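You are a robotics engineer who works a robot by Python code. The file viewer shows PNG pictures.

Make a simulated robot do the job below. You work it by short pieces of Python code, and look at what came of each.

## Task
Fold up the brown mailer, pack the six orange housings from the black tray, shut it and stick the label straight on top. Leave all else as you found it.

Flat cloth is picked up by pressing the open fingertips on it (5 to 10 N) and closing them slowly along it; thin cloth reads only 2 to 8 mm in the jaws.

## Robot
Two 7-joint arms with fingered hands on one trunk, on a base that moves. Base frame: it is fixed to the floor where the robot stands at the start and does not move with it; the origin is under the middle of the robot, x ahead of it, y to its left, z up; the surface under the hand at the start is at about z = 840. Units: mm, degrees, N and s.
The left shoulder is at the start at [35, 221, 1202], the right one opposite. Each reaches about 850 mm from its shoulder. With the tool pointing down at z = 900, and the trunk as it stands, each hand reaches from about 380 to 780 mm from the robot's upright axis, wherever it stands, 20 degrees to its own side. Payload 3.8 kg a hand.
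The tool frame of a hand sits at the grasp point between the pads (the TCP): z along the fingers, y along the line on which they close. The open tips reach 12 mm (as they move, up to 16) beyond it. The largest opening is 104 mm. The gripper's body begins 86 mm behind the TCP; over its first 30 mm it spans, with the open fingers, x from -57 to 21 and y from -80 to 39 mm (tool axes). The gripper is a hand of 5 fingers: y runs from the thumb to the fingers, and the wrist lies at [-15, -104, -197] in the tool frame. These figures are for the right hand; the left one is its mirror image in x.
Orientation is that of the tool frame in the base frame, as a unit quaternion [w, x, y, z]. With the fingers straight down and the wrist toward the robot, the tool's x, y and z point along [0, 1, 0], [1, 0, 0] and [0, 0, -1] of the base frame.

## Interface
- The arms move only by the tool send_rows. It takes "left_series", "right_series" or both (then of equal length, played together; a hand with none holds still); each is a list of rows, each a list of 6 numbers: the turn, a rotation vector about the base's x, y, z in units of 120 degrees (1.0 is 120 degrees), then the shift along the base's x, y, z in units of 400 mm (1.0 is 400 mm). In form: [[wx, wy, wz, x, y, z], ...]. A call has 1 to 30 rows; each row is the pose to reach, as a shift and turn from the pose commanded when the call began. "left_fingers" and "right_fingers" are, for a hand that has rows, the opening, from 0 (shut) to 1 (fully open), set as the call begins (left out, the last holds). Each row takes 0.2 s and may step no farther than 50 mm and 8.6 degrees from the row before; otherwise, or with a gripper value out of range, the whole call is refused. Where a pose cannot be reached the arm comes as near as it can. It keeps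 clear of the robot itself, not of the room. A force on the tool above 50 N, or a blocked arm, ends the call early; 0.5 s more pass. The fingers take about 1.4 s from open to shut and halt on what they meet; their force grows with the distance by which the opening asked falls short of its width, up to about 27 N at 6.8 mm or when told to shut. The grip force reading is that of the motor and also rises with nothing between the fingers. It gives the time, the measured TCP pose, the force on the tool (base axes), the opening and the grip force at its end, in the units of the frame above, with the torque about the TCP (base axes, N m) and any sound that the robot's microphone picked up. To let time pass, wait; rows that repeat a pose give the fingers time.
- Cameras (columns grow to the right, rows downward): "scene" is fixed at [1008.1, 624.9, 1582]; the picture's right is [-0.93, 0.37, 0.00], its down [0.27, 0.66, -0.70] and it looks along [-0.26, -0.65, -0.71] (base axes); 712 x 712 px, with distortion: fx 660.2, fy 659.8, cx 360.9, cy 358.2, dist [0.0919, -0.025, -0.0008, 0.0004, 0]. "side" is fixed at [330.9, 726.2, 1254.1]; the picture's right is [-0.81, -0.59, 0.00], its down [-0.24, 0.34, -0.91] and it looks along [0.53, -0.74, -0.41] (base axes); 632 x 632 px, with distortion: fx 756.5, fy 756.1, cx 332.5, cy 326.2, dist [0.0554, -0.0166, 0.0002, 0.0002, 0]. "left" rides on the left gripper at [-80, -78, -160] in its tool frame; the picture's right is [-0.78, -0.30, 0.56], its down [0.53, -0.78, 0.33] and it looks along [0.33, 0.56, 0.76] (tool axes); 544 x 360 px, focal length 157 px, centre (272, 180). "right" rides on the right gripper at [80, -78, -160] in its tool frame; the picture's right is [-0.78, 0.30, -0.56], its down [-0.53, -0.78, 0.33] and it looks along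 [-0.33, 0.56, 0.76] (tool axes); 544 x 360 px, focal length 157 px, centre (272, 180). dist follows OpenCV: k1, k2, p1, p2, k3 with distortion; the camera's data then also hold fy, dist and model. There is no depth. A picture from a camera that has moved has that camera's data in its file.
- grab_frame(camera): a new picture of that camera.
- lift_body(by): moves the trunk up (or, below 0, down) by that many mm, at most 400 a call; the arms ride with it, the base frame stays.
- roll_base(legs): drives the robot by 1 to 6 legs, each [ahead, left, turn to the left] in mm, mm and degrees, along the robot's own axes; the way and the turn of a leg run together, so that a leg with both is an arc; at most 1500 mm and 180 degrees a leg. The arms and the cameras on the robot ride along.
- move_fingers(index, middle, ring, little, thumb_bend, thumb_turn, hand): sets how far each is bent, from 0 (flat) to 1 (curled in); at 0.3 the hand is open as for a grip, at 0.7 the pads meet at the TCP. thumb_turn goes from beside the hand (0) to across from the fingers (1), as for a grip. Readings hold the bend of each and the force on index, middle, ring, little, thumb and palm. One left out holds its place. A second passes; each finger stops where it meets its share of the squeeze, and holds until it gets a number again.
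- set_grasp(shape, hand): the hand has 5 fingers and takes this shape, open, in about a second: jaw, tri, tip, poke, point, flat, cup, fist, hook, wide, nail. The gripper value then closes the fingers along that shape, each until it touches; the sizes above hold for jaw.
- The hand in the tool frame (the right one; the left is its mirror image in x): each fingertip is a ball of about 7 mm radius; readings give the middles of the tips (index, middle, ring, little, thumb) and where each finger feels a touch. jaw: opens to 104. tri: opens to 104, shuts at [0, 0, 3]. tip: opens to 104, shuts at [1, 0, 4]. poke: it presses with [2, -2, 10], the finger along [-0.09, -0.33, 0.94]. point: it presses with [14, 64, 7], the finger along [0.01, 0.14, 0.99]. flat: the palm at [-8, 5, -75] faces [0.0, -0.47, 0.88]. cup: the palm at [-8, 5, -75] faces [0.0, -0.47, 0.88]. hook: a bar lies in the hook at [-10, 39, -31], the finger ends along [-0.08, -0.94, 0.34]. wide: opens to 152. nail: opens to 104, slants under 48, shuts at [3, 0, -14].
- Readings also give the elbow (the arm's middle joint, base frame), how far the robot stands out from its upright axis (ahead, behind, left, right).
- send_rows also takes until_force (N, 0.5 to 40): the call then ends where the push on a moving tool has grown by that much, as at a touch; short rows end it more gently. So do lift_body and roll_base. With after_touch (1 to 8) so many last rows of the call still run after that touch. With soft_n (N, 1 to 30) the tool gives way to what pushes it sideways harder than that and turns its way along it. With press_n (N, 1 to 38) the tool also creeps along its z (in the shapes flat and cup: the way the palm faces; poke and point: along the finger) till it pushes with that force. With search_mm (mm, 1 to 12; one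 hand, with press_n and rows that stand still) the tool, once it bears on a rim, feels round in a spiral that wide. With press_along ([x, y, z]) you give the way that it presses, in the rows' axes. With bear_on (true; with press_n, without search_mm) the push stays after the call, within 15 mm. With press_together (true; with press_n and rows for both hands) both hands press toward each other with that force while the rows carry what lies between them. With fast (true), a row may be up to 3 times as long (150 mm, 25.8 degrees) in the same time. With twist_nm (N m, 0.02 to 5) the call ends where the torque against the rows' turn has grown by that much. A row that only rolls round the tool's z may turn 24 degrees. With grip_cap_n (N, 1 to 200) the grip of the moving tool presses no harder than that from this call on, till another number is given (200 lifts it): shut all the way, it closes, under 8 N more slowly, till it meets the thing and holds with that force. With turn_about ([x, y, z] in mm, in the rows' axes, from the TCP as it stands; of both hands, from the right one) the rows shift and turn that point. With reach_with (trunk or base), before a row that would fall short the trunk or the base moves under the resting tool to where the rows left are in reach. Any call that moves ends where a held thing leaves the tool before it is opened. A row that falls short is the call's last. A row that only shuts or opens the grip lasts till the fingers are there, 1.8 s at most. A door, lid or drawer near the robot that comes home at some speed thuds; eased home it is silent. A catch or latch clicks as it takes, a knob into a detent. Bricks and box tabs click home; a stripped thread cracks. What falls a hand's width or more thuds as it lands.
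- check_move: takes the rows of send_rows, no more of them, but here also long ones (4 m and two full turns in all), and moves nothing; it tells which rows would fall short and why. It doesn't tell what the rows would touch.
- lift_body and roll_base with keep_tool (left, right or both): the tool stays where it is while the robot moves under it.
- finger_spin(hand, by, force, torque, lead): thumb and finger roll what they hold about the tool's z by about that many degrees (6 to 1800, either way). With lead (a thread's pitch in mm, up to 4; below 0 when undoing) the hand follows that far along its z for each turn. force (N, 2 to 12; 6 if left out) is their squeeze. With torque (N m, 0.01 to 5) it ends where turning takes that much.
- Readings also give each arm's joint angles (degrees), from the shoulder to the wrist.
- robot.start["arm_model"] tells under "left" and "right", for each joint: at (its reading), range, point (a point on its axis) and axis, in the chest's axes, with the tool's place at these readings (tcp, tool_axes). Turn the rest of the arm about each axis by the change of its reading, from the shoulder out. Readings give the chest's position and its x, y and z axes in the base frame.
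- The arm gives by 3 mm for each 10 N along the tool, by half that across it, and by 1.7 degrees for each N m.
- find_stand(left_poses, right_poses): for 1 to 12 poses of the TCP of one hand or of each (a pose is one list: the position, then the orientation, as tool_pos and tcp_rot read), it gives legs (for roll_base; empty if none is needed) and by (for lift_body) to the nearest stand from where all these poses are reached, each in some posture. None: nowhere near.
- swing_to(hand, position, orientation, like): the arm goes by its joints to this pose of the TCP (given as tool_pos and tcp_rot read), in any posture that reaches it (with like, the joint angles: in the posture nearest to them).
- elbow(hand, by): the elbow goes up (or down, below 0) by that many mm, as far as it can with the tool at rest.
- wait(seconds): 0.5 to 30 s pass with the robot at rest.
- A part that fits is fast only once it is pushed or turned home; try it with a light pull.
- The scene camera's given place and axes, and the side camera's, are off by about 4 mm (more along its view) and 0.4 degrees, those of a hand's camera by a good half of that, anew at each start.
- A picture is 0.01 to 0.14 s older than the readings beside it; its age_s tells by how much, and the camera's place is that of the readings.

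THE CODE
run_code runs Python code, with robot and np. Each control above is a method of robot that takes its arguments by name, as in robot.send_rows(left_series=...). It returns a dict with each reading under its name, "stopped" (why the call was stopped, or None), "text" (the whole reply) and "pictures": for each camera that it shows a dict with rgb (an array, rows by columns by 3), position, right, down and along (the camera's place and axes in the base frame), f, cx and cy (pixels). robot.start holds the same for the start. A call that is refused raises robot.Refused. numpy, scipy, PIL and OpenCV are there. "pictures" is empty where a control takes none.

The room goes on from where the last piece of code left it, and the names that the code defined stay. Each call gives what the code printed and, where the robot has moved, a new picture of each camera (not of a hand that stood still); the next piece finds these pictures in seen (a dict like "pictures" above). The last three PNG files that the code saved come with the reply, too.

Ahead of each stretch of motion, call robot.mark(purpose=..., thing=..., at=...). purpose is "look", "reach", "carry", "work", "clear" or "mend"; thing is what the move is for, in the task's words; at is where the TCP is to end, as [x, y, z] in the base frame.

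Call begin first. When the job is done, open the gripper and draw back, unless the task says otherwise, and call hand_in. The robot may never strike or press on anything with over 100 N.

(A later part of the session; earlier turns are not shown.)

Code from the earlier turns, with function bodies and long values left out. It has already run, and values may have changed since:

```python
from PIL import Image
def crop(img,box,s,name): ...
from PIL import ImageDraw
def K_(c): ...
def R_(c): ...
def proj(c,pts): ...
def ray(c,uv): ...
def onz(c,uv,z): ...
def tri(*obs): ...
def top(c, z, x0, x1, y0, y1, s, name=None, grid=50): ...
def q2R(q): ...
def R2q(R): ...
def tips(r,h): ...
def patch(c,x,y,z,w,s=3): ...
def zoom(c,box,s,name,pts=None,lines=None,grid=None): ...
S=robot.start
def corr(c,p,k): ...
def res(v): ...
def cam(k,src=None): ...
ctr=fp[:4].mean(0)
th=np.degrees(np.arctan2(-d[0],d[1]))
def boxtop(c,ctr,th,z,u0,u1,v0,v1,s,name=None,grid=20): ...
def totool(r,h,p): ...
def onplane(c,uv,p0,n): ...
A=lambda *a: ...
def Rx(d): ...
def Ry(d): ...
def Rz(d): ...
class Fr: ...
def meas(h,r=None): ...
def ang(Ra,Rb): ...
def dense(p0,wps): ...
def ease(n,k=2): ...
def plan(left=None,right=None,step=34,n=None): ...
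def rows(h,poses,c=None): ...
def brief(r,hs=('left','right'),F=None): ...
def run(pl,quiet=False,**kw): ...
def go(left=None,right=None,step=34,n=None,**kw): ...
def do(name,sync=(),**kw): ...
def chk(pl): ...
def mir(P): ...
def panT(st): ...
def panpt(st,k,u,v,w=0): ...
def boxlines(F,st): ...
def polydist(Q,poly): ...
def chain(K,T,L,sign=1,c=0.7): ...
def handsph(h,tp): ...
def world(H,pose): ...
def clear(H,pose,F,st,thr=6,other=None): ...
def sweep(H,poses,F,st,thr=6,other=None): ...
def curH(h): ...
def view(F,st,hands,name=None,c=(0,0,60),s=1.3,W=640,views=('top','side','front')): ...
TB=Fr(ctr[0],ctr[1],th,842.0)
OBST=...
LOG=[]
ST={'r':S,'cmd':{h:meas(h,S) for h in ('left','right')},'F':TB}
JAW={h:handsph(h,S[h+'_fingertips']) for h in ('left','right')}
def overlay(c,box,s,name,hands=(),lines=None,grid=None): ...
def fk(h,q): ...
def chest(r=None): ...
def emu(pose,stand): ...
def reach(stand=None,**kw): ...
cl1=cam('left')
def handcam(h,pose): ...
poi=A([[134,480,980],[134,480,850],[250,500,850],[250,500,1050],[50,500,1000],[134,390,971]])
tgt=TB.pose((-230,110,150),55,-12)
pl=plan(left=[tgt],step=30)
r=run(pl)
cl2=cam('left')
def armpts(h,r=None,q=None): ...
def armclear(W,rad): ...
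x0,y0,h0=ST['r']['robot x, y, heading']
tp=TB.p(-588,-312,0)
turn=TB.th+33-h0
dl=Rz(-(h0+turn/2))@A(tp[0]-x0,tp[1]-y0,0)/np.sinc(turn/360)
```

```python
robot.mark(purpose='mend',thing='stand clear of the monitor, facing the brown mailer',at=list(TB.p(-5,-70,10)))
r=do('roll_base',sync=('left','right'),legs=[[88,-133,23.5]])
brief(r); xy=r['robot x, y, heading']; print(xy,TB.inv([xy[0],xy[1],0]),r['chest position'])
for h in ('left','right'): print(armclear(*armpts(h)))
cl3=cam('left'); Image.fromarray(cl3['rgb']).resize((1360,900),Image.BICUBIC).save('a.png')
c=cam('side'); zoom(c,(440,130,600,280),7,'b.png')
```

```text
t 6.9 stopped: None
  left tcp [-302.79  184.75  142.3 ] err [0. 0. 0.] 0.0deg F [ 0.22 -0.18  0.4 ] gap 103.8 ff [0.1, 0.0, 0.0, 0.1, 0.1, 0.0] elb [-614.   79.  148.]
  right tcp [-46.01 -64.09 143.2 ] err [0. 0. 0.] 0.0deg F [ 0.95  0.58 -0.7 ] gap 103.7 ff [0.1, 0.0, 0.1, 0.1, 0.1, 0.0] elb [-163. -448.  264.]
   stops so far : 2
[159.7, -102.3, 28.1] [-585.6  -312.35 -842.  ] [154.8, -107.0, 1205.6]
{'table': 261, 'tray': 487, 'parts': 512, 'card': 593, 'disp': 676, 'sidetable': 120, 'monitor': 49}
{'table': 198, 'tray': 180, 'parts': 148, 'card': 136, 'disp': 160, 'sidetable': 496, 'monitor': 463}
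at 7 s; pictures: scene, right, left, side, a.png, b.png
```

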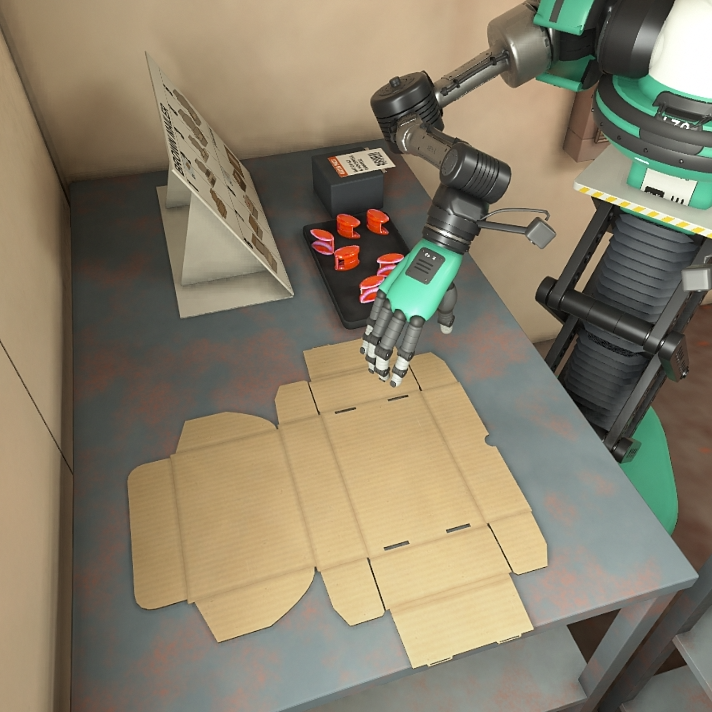

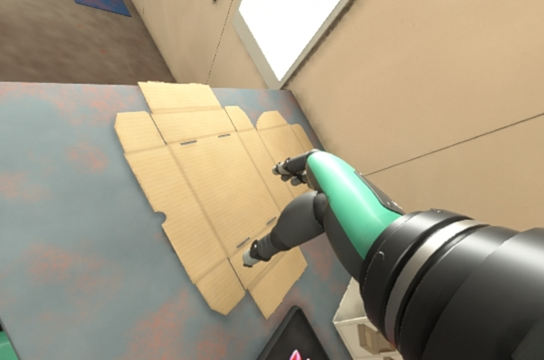

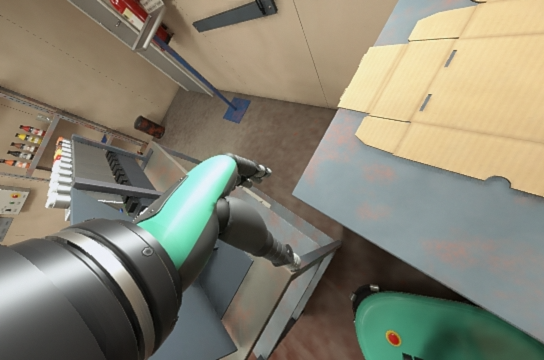

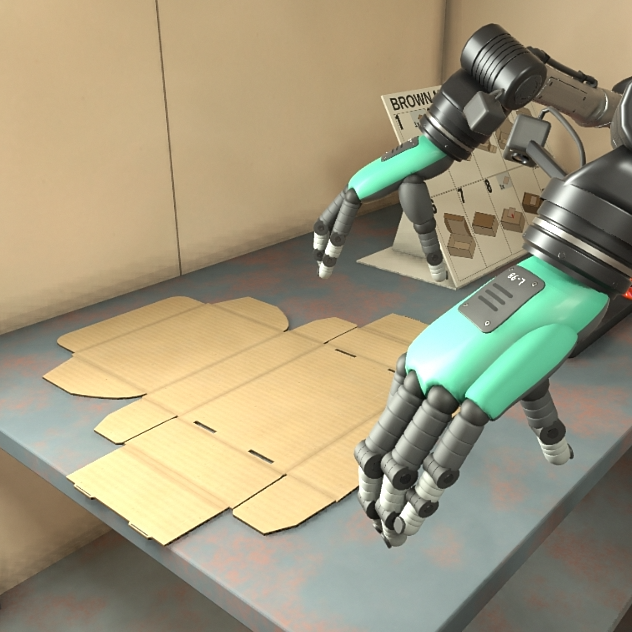

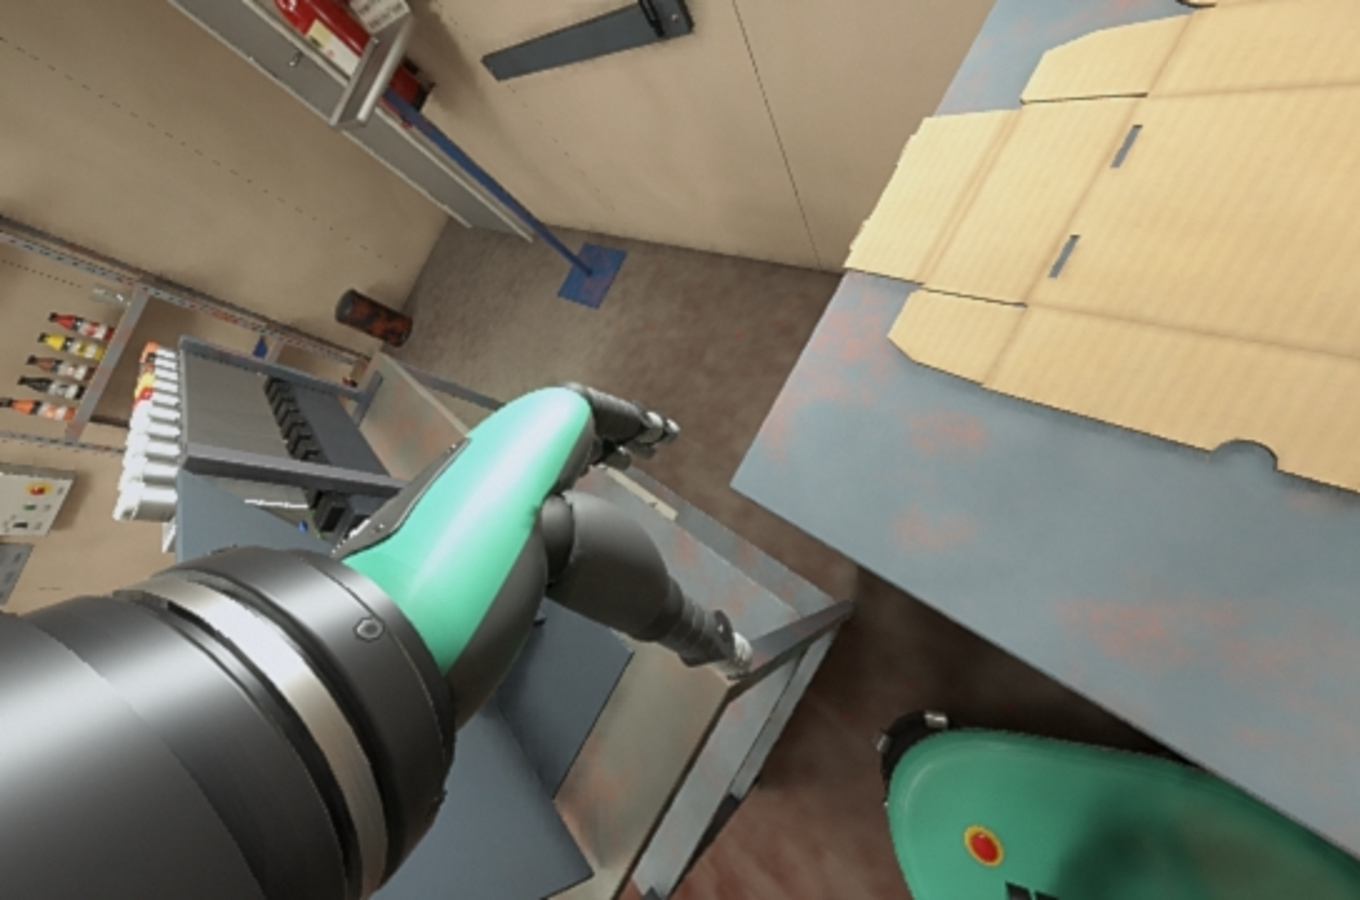

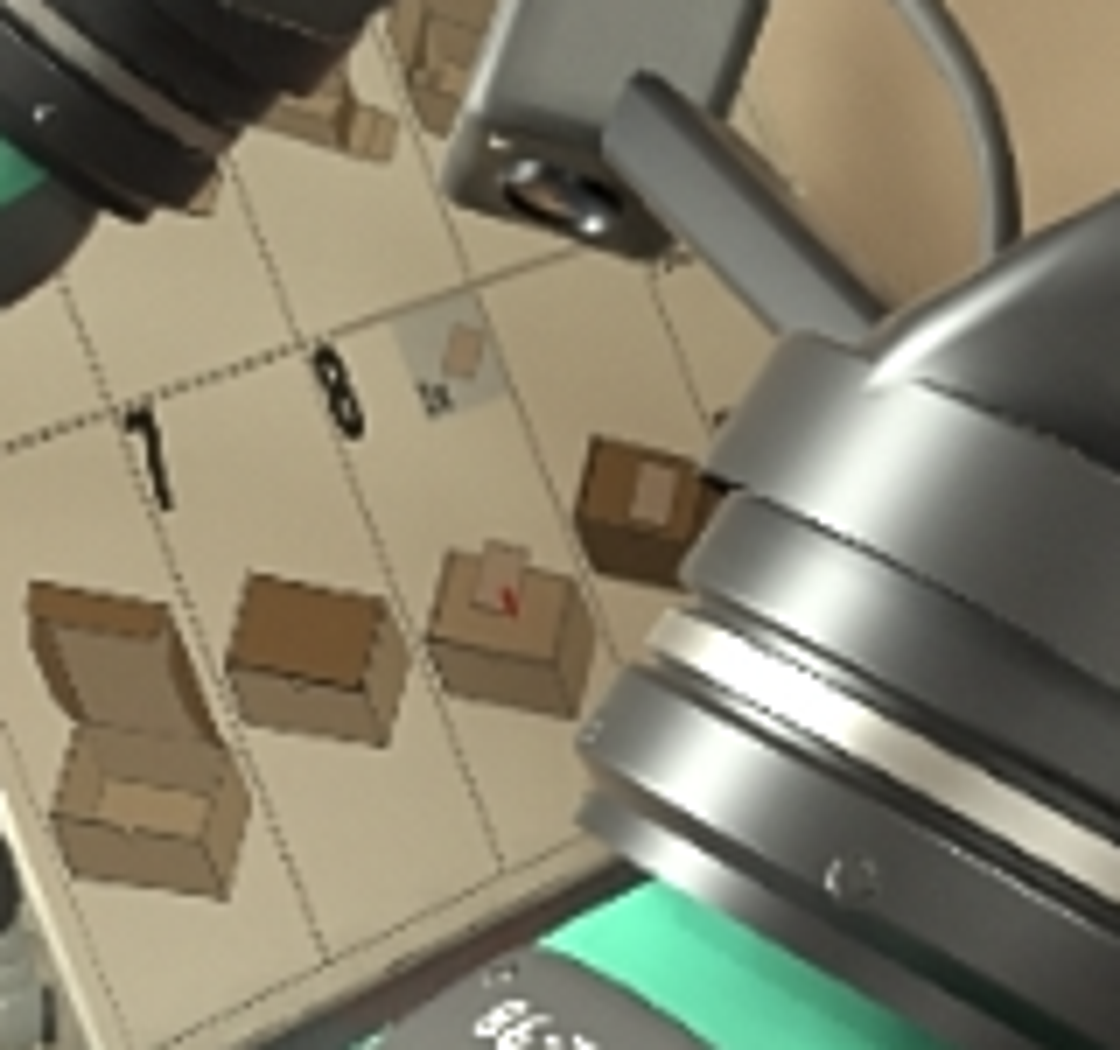

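```python
for uv in [(237,350),(222,319.5),(253,260.5),(198,280)]: print(uv,TB.inv(onz(cl3,uv,828)))
for w in (200,250,280,300): print(w,TB.inv(onz(cl3,(72,188),842+w)),TB.inv(onz(cl3,(70,224),842+w)))
print(TB.inv(cl3['position']))
# new camera calibration with more hand views
Pn={'scene':robot.grab_frame(camera='scene')['pictures']['scene'],'side':robot.grab_frame(camera='side')['pictures']['side'],'right':robot.grab_frame(camera='right')['pictures']['right'],'left':robot.grab_frame(camera='left')['pictures']['left']}
r=ST['r']; allt=np.vstack([tips(r,'left'),tips(r,'right')])
zoom(cam('side',Pn),(300,220,600,560),4,'a.png',allt,grid=20)
zoom(cam('scene',Pn),(340,290,470,400),9,'b.png',allt,grid=10)
im1=boxtop(cam('right',Pn),ctr,th,844,-160,200,-260,260,1.6); im2=boxtop(corr(cl2,np.zeros(6),0),ctr,th,844,-160,200,-260,260,1.6)
for im in (im1,im2):
    d=ImageDraw.Draw(im)
    for L in boxlines(TB,{}): d.line([((260-q[1])*1.6,(200-q[0])*1.6) for q in TB.inv(L)],fill=(0,0,255))
im=Image.new('RGB',(im1.width*2,im1.height)); im.paste(im1,(0,0)); im.paste(im2,(im1.width,0)); im.save('c.png')
```

```text
(237, 350) [-628.38  187.92  -14.  ]
(222, 319.5) [-621.05  252.34  -14.  ]
(253, 260.5) [-463.45  255.03  -14.  ]
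(198, 280) [-621.5   373.97  -14.  ]
200 [-641.82  899.51  200.  ] [-660.65  704.86  200.  ]
250 [-474.93  541.36  250.  ] [-485.37  433.49  250.  ]
280 [-374.8   326.47  280.  ] [-380.2   270.67  280.  ]
300 [-308.04  183.2   300.  ] [-310.08  162.12  300.  ]
[-267.5    96.2   312.15]
at 7 s; pictures: a.png, b.png, c.png
```

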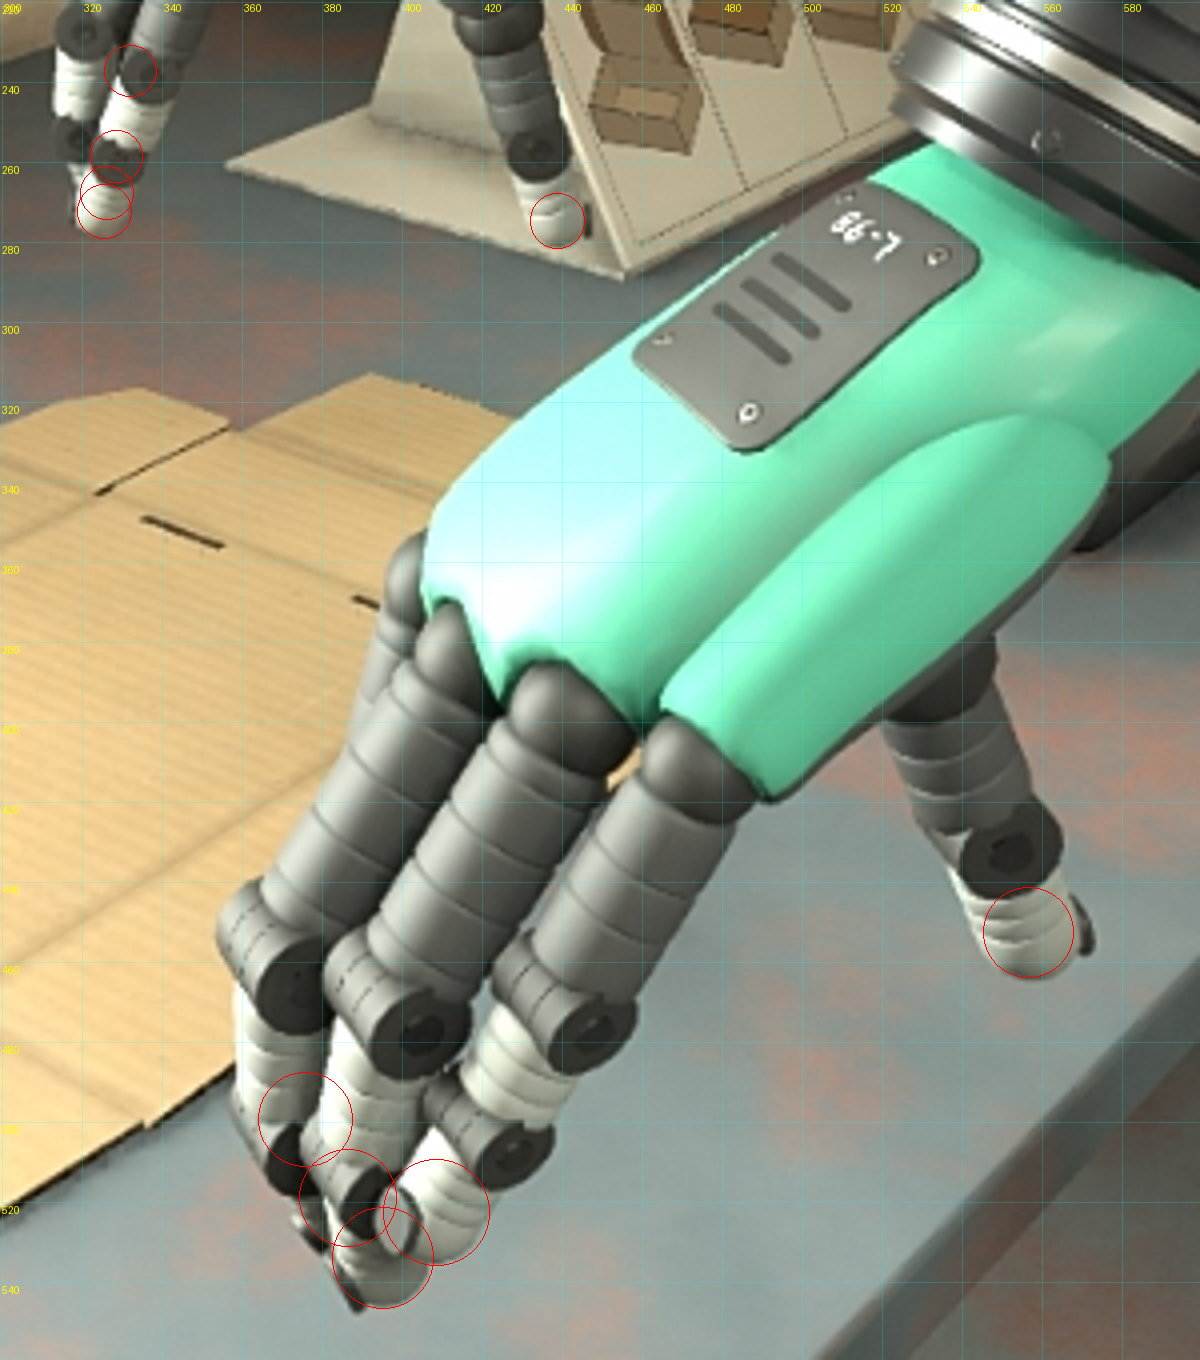

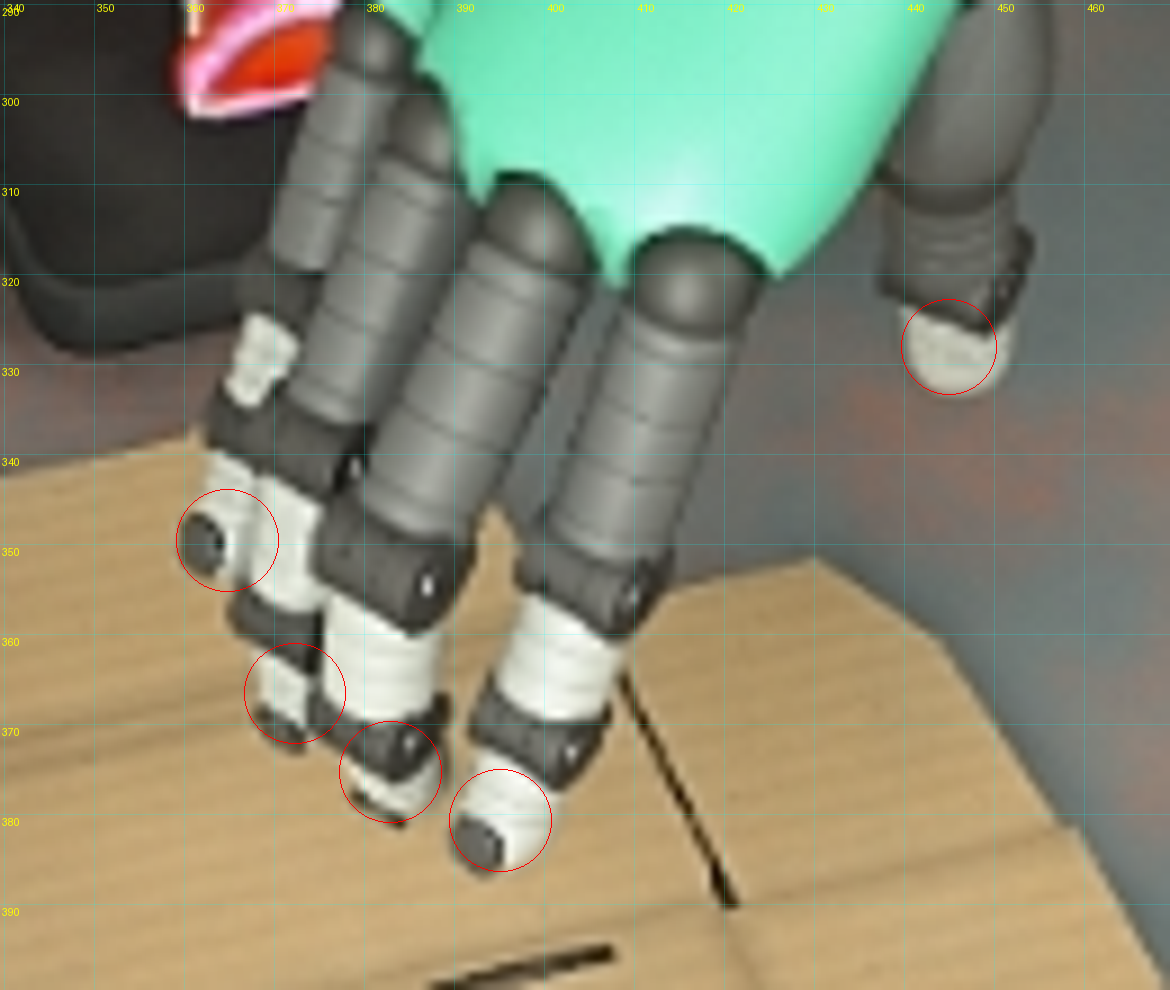

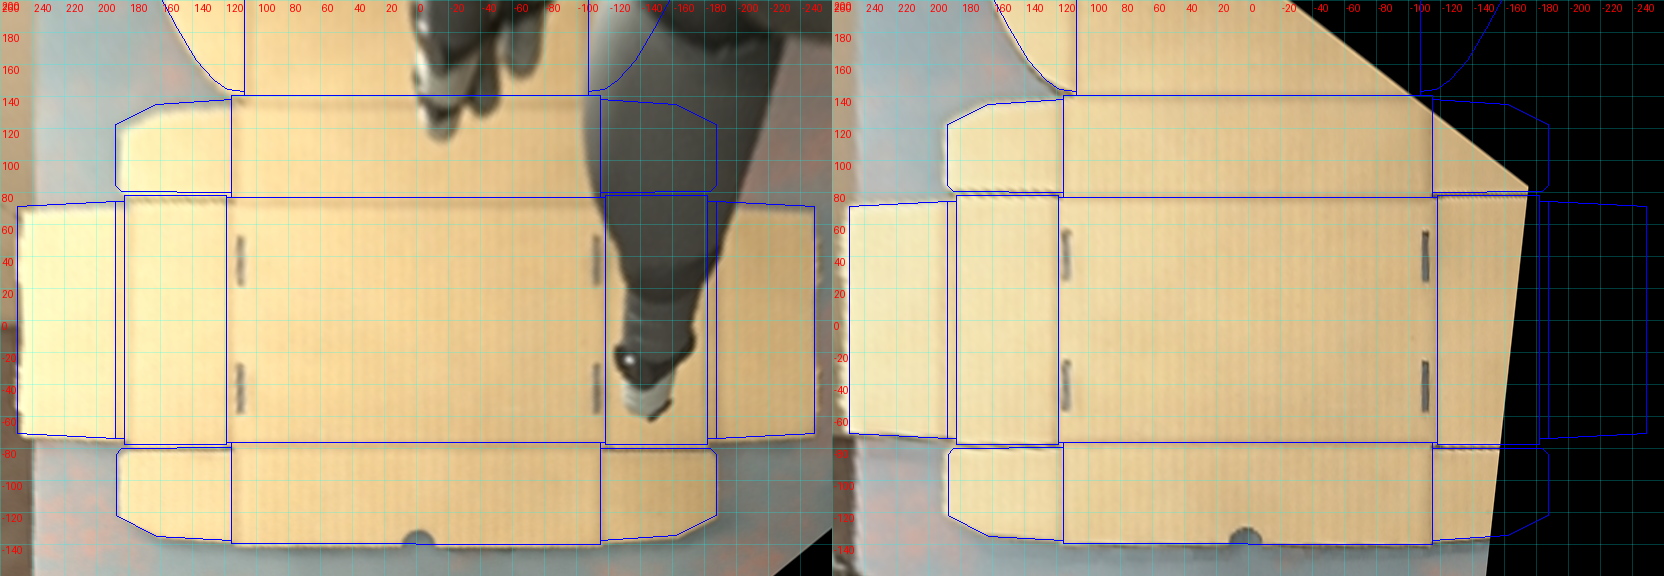

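```python
del OBST['monitor']
OBST['board1']=((-635,186,-20),(-585,570,70)); OBST['board2']=((-595,186,70),(-545,570,160)); OBST['board3']=((-552,186,160),(-498,570,250))
B1=TB.sub(-130,15,33)
def status(hs=('left','right')):
    for h in hs: print(' ',h,'q',ST['r'][h+'_joint angles'],{k:v for k,v in armclear(*armpts(h)).items() if v<70})
r=do('set_grasp',shape='nail',hand='left'); print(r['left_fingertips'],r['left_bend'])
hold0=TB.pose((-5,-95,24),80)
preL=B1.pose((-175,35,75),-10,22,tip=(0,-28,0))
pl=plan(right=[TB.pose((-15,-88,70),70),hold0],left=[preL],step=28)
chk(pl); sweep(JAW['right'],pl['right'],TB,{},other=(curH('left'),pl['left']))
robot.mark(purpose='reach',thing='brown mailer',at=list(hold0[0]))
r=run(pl,left_fingers=0.38); status()
print(r['left_fingertips'],r['left_bend'])
c=cam('side'); zoom(c,(300,220,632,560),4,'a.png',tips(r,'left'),grid=20)
```

```text
[[-0.8, 58.5, 3.2], [9.1, -3.0, -44.7], [24.9, -7.1, -52.6], [37.5, -9.1, -56.4], [0.4, -58.7, 2.3]] [0.31, 0.92, 0.93, 0.93, 0.3, 0.97]
check: every row is in reach
left fingertips at the last pose, as now bent (base frame): [[547.0, 158.0, 946.0], [473.0, 144.0, 969.0], [462.0, 157.0, 974.0], [455.0, 168.0, 976.0], [443.0, 125.0, 903.0]]
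right fingertips at the last pose, as now bent (base frame): [[765.0, 123.0, 864.0], [782.0, 120.0, 863.0], [798.0, 116.0, 867.0], [812.0, 110.0, 886.0], [741.0, 9.0, 865.0]]
near: {}
t 10.5 stopped: None
  left tcp [-273.03  -41.34   83.1 ] err [-1.1  -0.53 -2.39] 0.2deg F [-0.15  0.59 -0.7 ] gap 40.1 ff [0.1, 0.0, 0.0, 0.1, 0.0, 0.1] elb [-720.   15.   98.]
  right tcp [ -5.89 -95.82  24.2 ] err [-0.89 -0.82  0.2 ] 0.4deg F [-0.02  0.2  -0.5 ] gap 103.7 ff [0.0, 0.0, 0.0, 0.0, 0.0, 0.0] elb [-178. -485.  231.]
   left joints allow a turn about the tool's z of : [280.0, -70.0]
   right joints allow a turn about the tool's z of : [140.0, -50.0]
   stops so far : 2
  left q [7.6, 29.5, -40.3, 138.6, -13.4, -73.6, 42.2] {}
  right q [60.4, 35.5, -58.8, 74.5, 72.5, -55.5, -18.8] {}
[[-1.8, 27.5, -13.7], [8.8, -3.3, -47.4], [26.0, -7.2, -55.1], [35.7, -7.7, -62.2], [-0.7, -28.3, -15.3]] [0.65, 0.93, 0.95, 0.96, 0.43, 1.0]
at 11 s; pictures: scene, right, left, side, a.png
```

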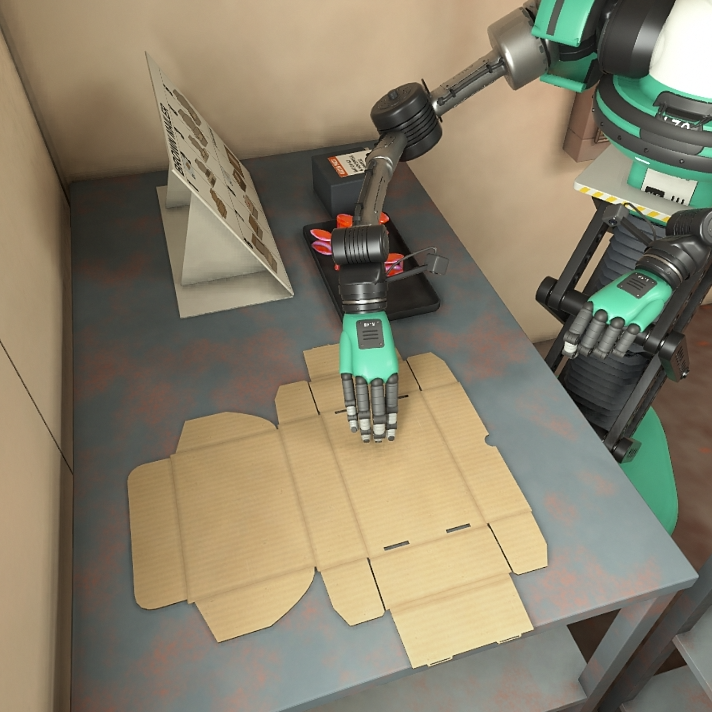

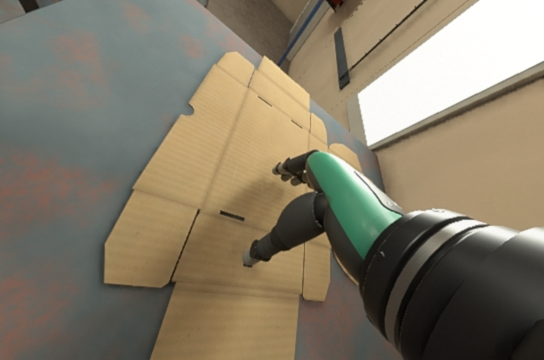

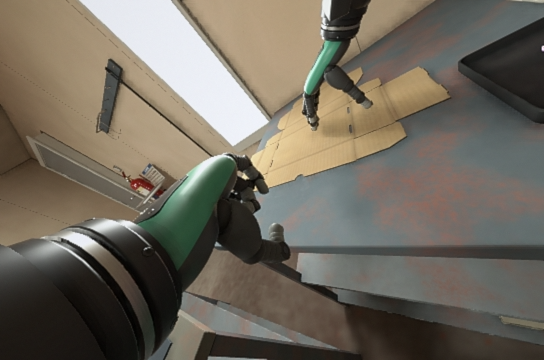

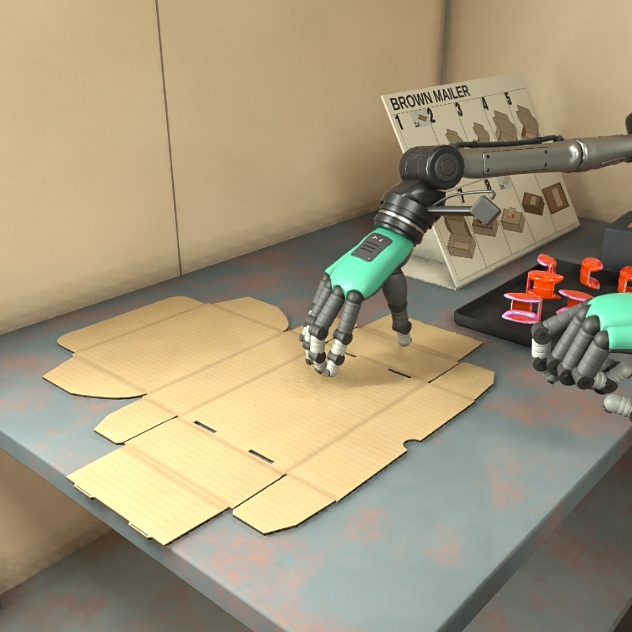

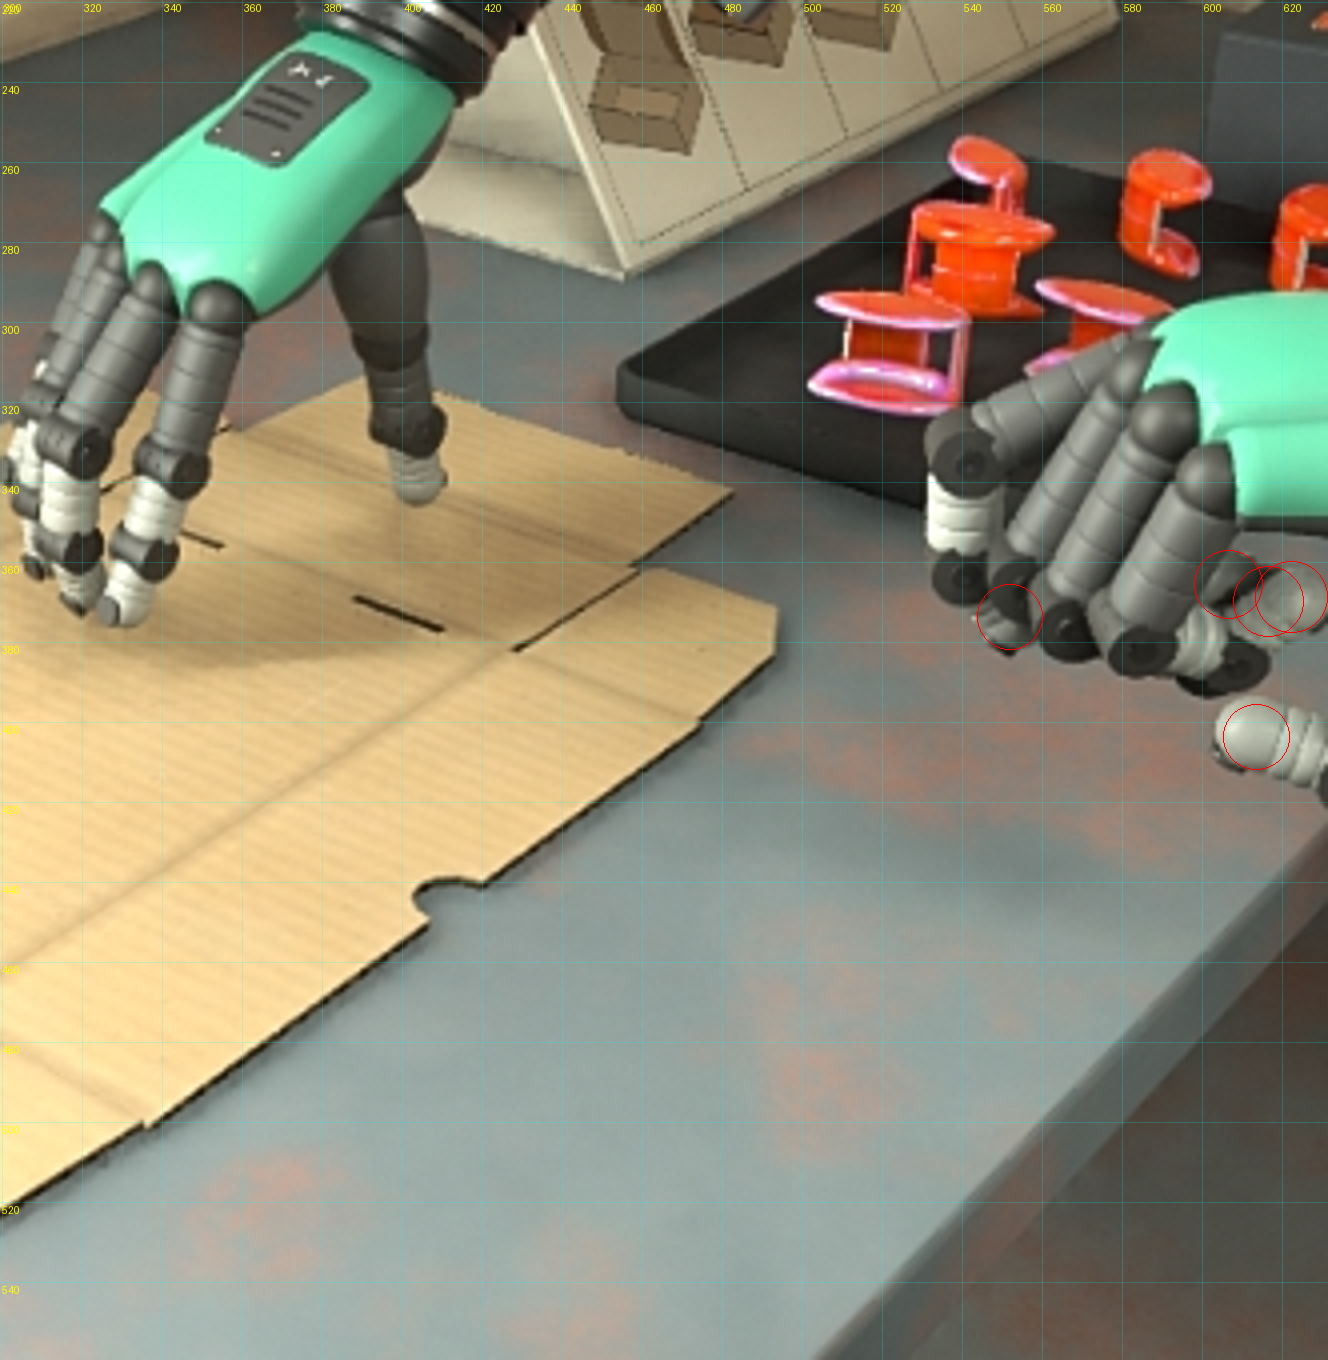

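```python
robot.mark(purpose='work',thing='brown mailer: hold it down',at=list(TB.p(-5,-95,11)))
r=go(right=[TB.pose((-5,-95,4),80)],n=6,until_force=4)
print(TB.inv(tips(r,'right')))
for k in r:
    if 'touch' in k: print(k,r[k])
zoom(cam('left'),(235,195,315,280),12,'a.png',tips(r,'left'))
zoom(cam('scene'),(550,290,680,390),9,'b.png',tips(r,'left'))
zoom(cam('side'),(500,130,610,250),9,'c.png')
```

```text
t 12.1 stopped: stopped in row 5 (right hand): the force on the tool changed by as much as was asked; the commanded pose now lies on the row's line, as far along as the tool got
  right tcp [ -6.04 -94.03  12.  ] err [0. 0. 0.] 0.0deg F [ 0.24 -0.48 -0.3 ] gap 103.6 ff [0.1, 0.1, 0.0, 0.0, 0.0, 0.0] elb [-177. -485.  226.]
   right joints allow a turn about the tool's z of : [140.0, -50.0]
   stops so far : 2
   stopped in row 5 (right hand) : the force on the tool changed by as much as was asked; the commanded pose now lies on the row's line, as far along as the tool got
[[  -2.01  -36.3     8.91]
 [  15.79  -37.95    7.68]
 [  32.67  -41.28   11.64]
 [  45.94  -45.69   31.4 ]
 [ -17.01 -151.8     9.6 ]]
at 12 s; pictures: scene, right, side, a.png, b.png, c.png
```

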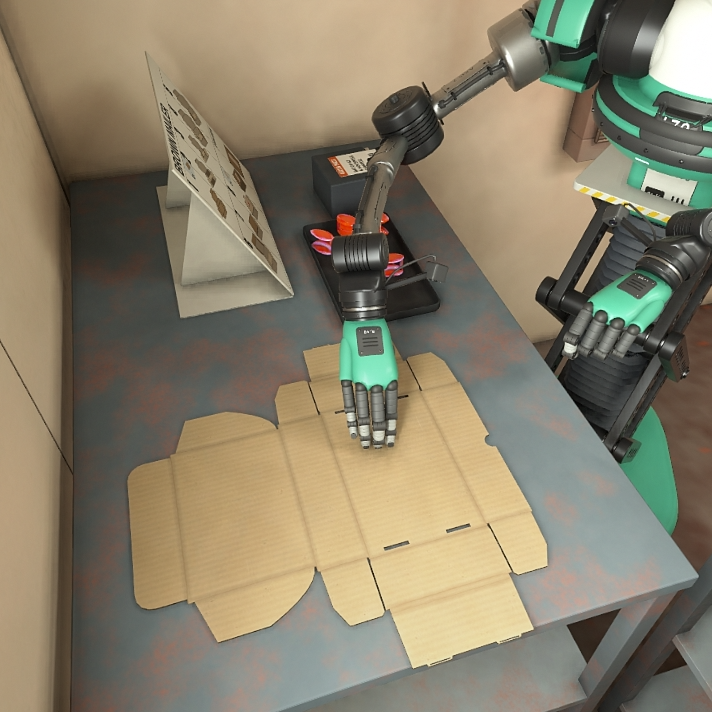

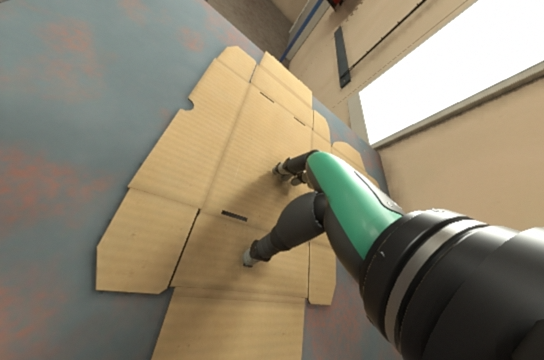

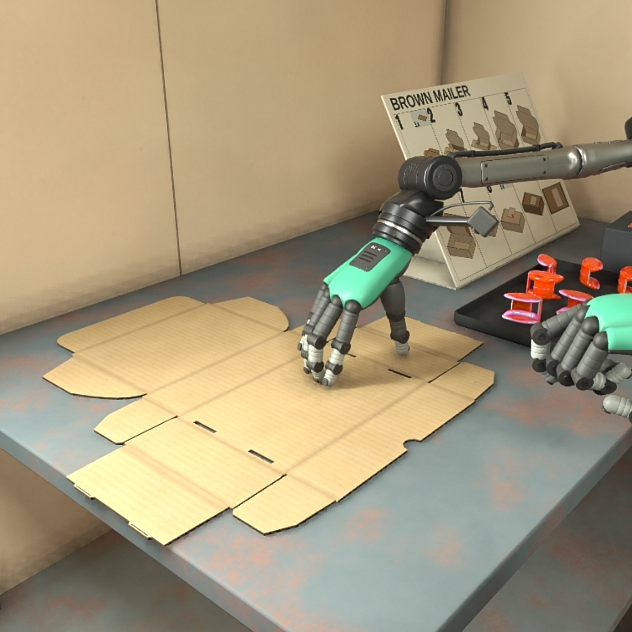

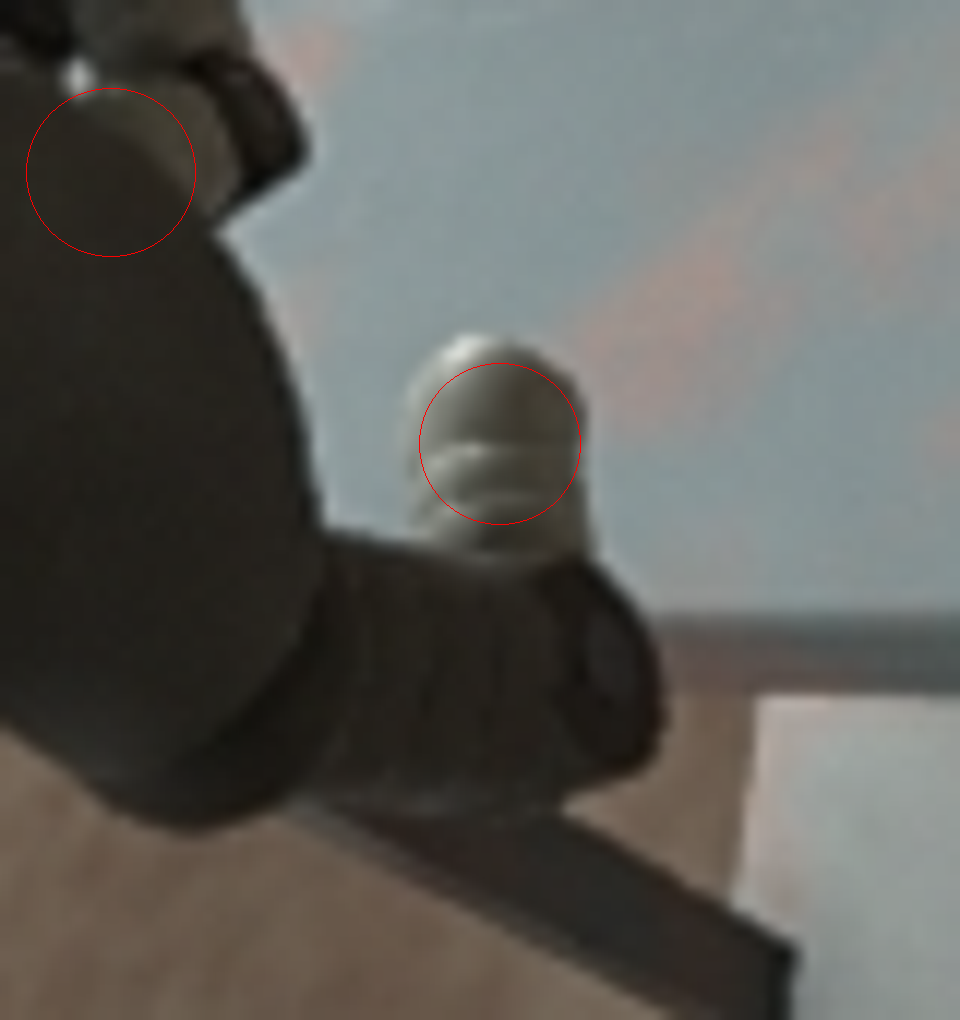

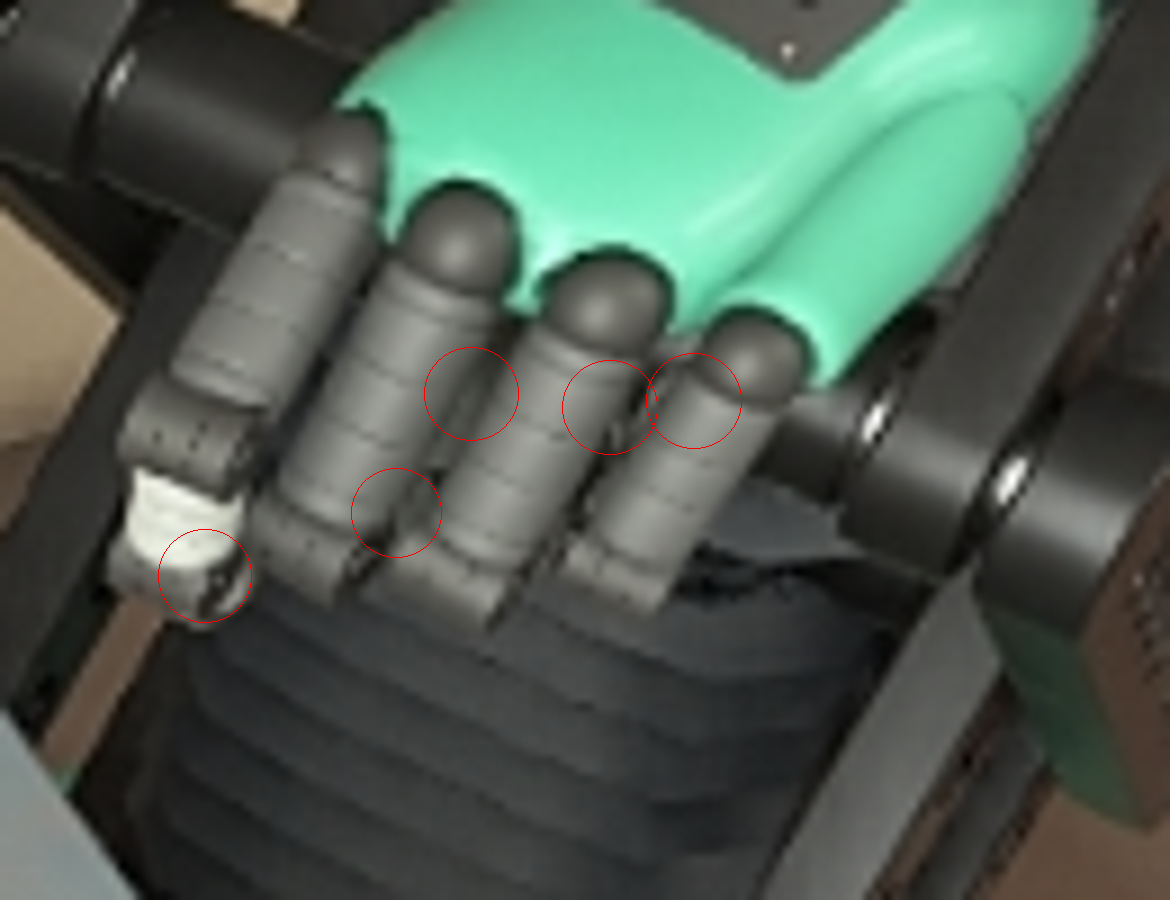

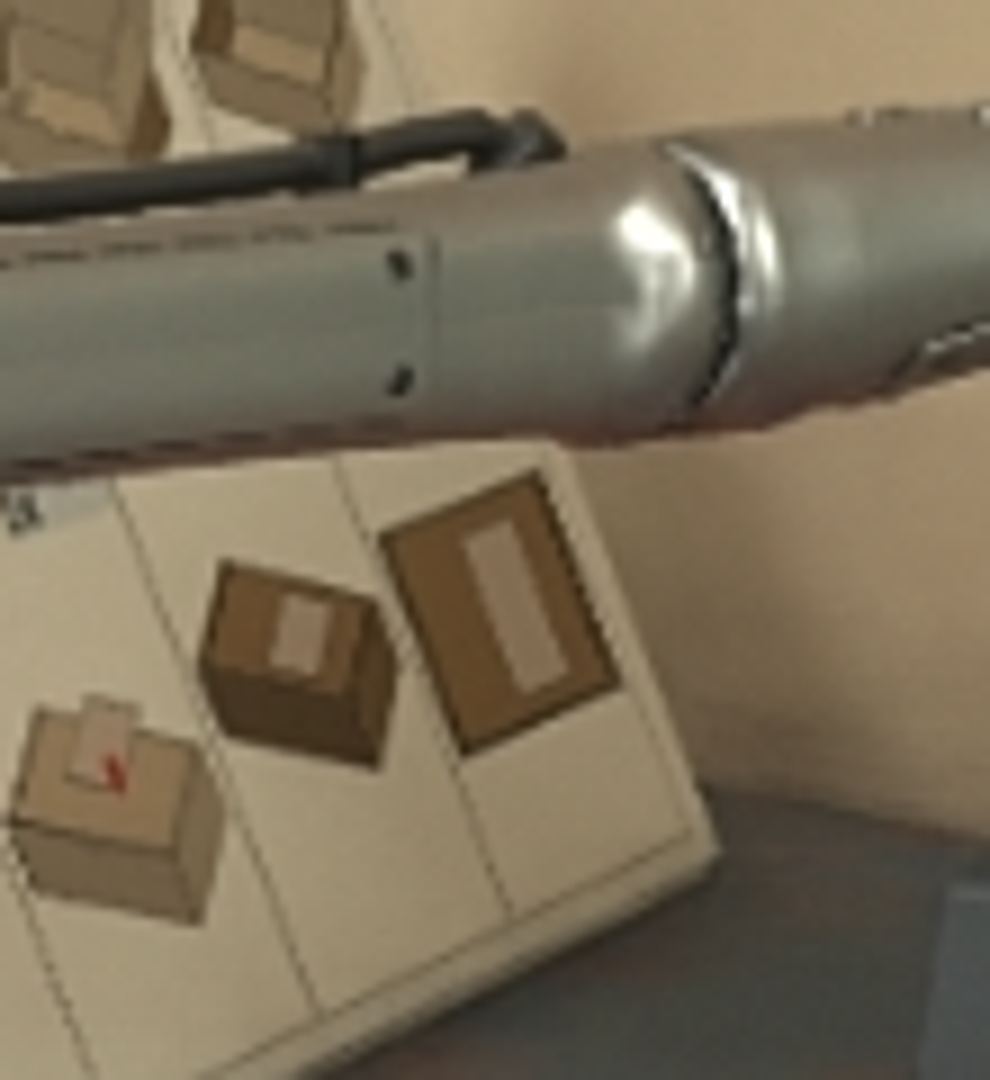

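```python
TB=Fr(ctr[0],ctr[1],th,840.7); B1=TB.sub(-130,15,33)
p0,R0=ST['cmd']['right']; loc=TB.inv(p0); Rl=TB.R.T@R0
ts=np.concatenate([[0,0],ease(14),[1]])
poses=[]
for t in ts:
    F=TB.sub(-130*t,15*np.sqrt(t),33*t); poses.append((F.p(loc),F.R@Rl))
pl={'right':poses}; chk(pl); sweep(JAW['right'],poses,TB,{},thr=0,other=(curH('left'),meas('left')))
robot.mark(purpose='carry',thing='brown mailer: draw it into reach',at=list(poses[-1][0]))
ST['F']=B1
r=run(pl,press_n=7,bear_on=True); status(['right'])
def show(F,st,sb=(100,330,620,712),db=(0,230,632,632),s=2.4,hands=()):
    L=boxlines(F,st); a,b=cam('scene'),cam('side')
    overlay(a,sb,s,'a.png',hands,L); overlay(b,db,s*0.9,'b.png',hands,L); return a,b
a,b=show(B1,{})
boxtop(a,B1.o,B1.th,842.5,-170,360,-270,270,2,'c.png')
```

```text
check: every row is in reach
right fingertips at the last pose, as now bent (base frame): [[657.0, 152.0, 852.0], [673.0, 159.0, 851.0], [689.0, 164.0, 855.0], [704.0, 167.0, 874.0], [699.0, 43.0, 853.0]]
near: {}
t 15.8 stopped: None
  right tcp [ -4.55 -94.99  13.5 ] err [0. 0. 0.] 0.0deg F [ 1.81 -2.33  7.  ] gap 104.0 ff [0.1, 6.3, 0.0, 0.0, 0.1, 0.0] elb [-301. -361.  218.]
   right_still pressing with : 7
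   right_touch : [None, [-8.9, 62.0, 11.9], None, None, None]
   right joints allow a turn about the tool's z of : [190.0, -40.0]
   stops so far : 2
  right q [59.8, 28.0, -58.1, 69.9, 86.0, -65.5, -52.9] {}
at 16 s; pictures: scene, right, side, a.png, b.png, c.png
```

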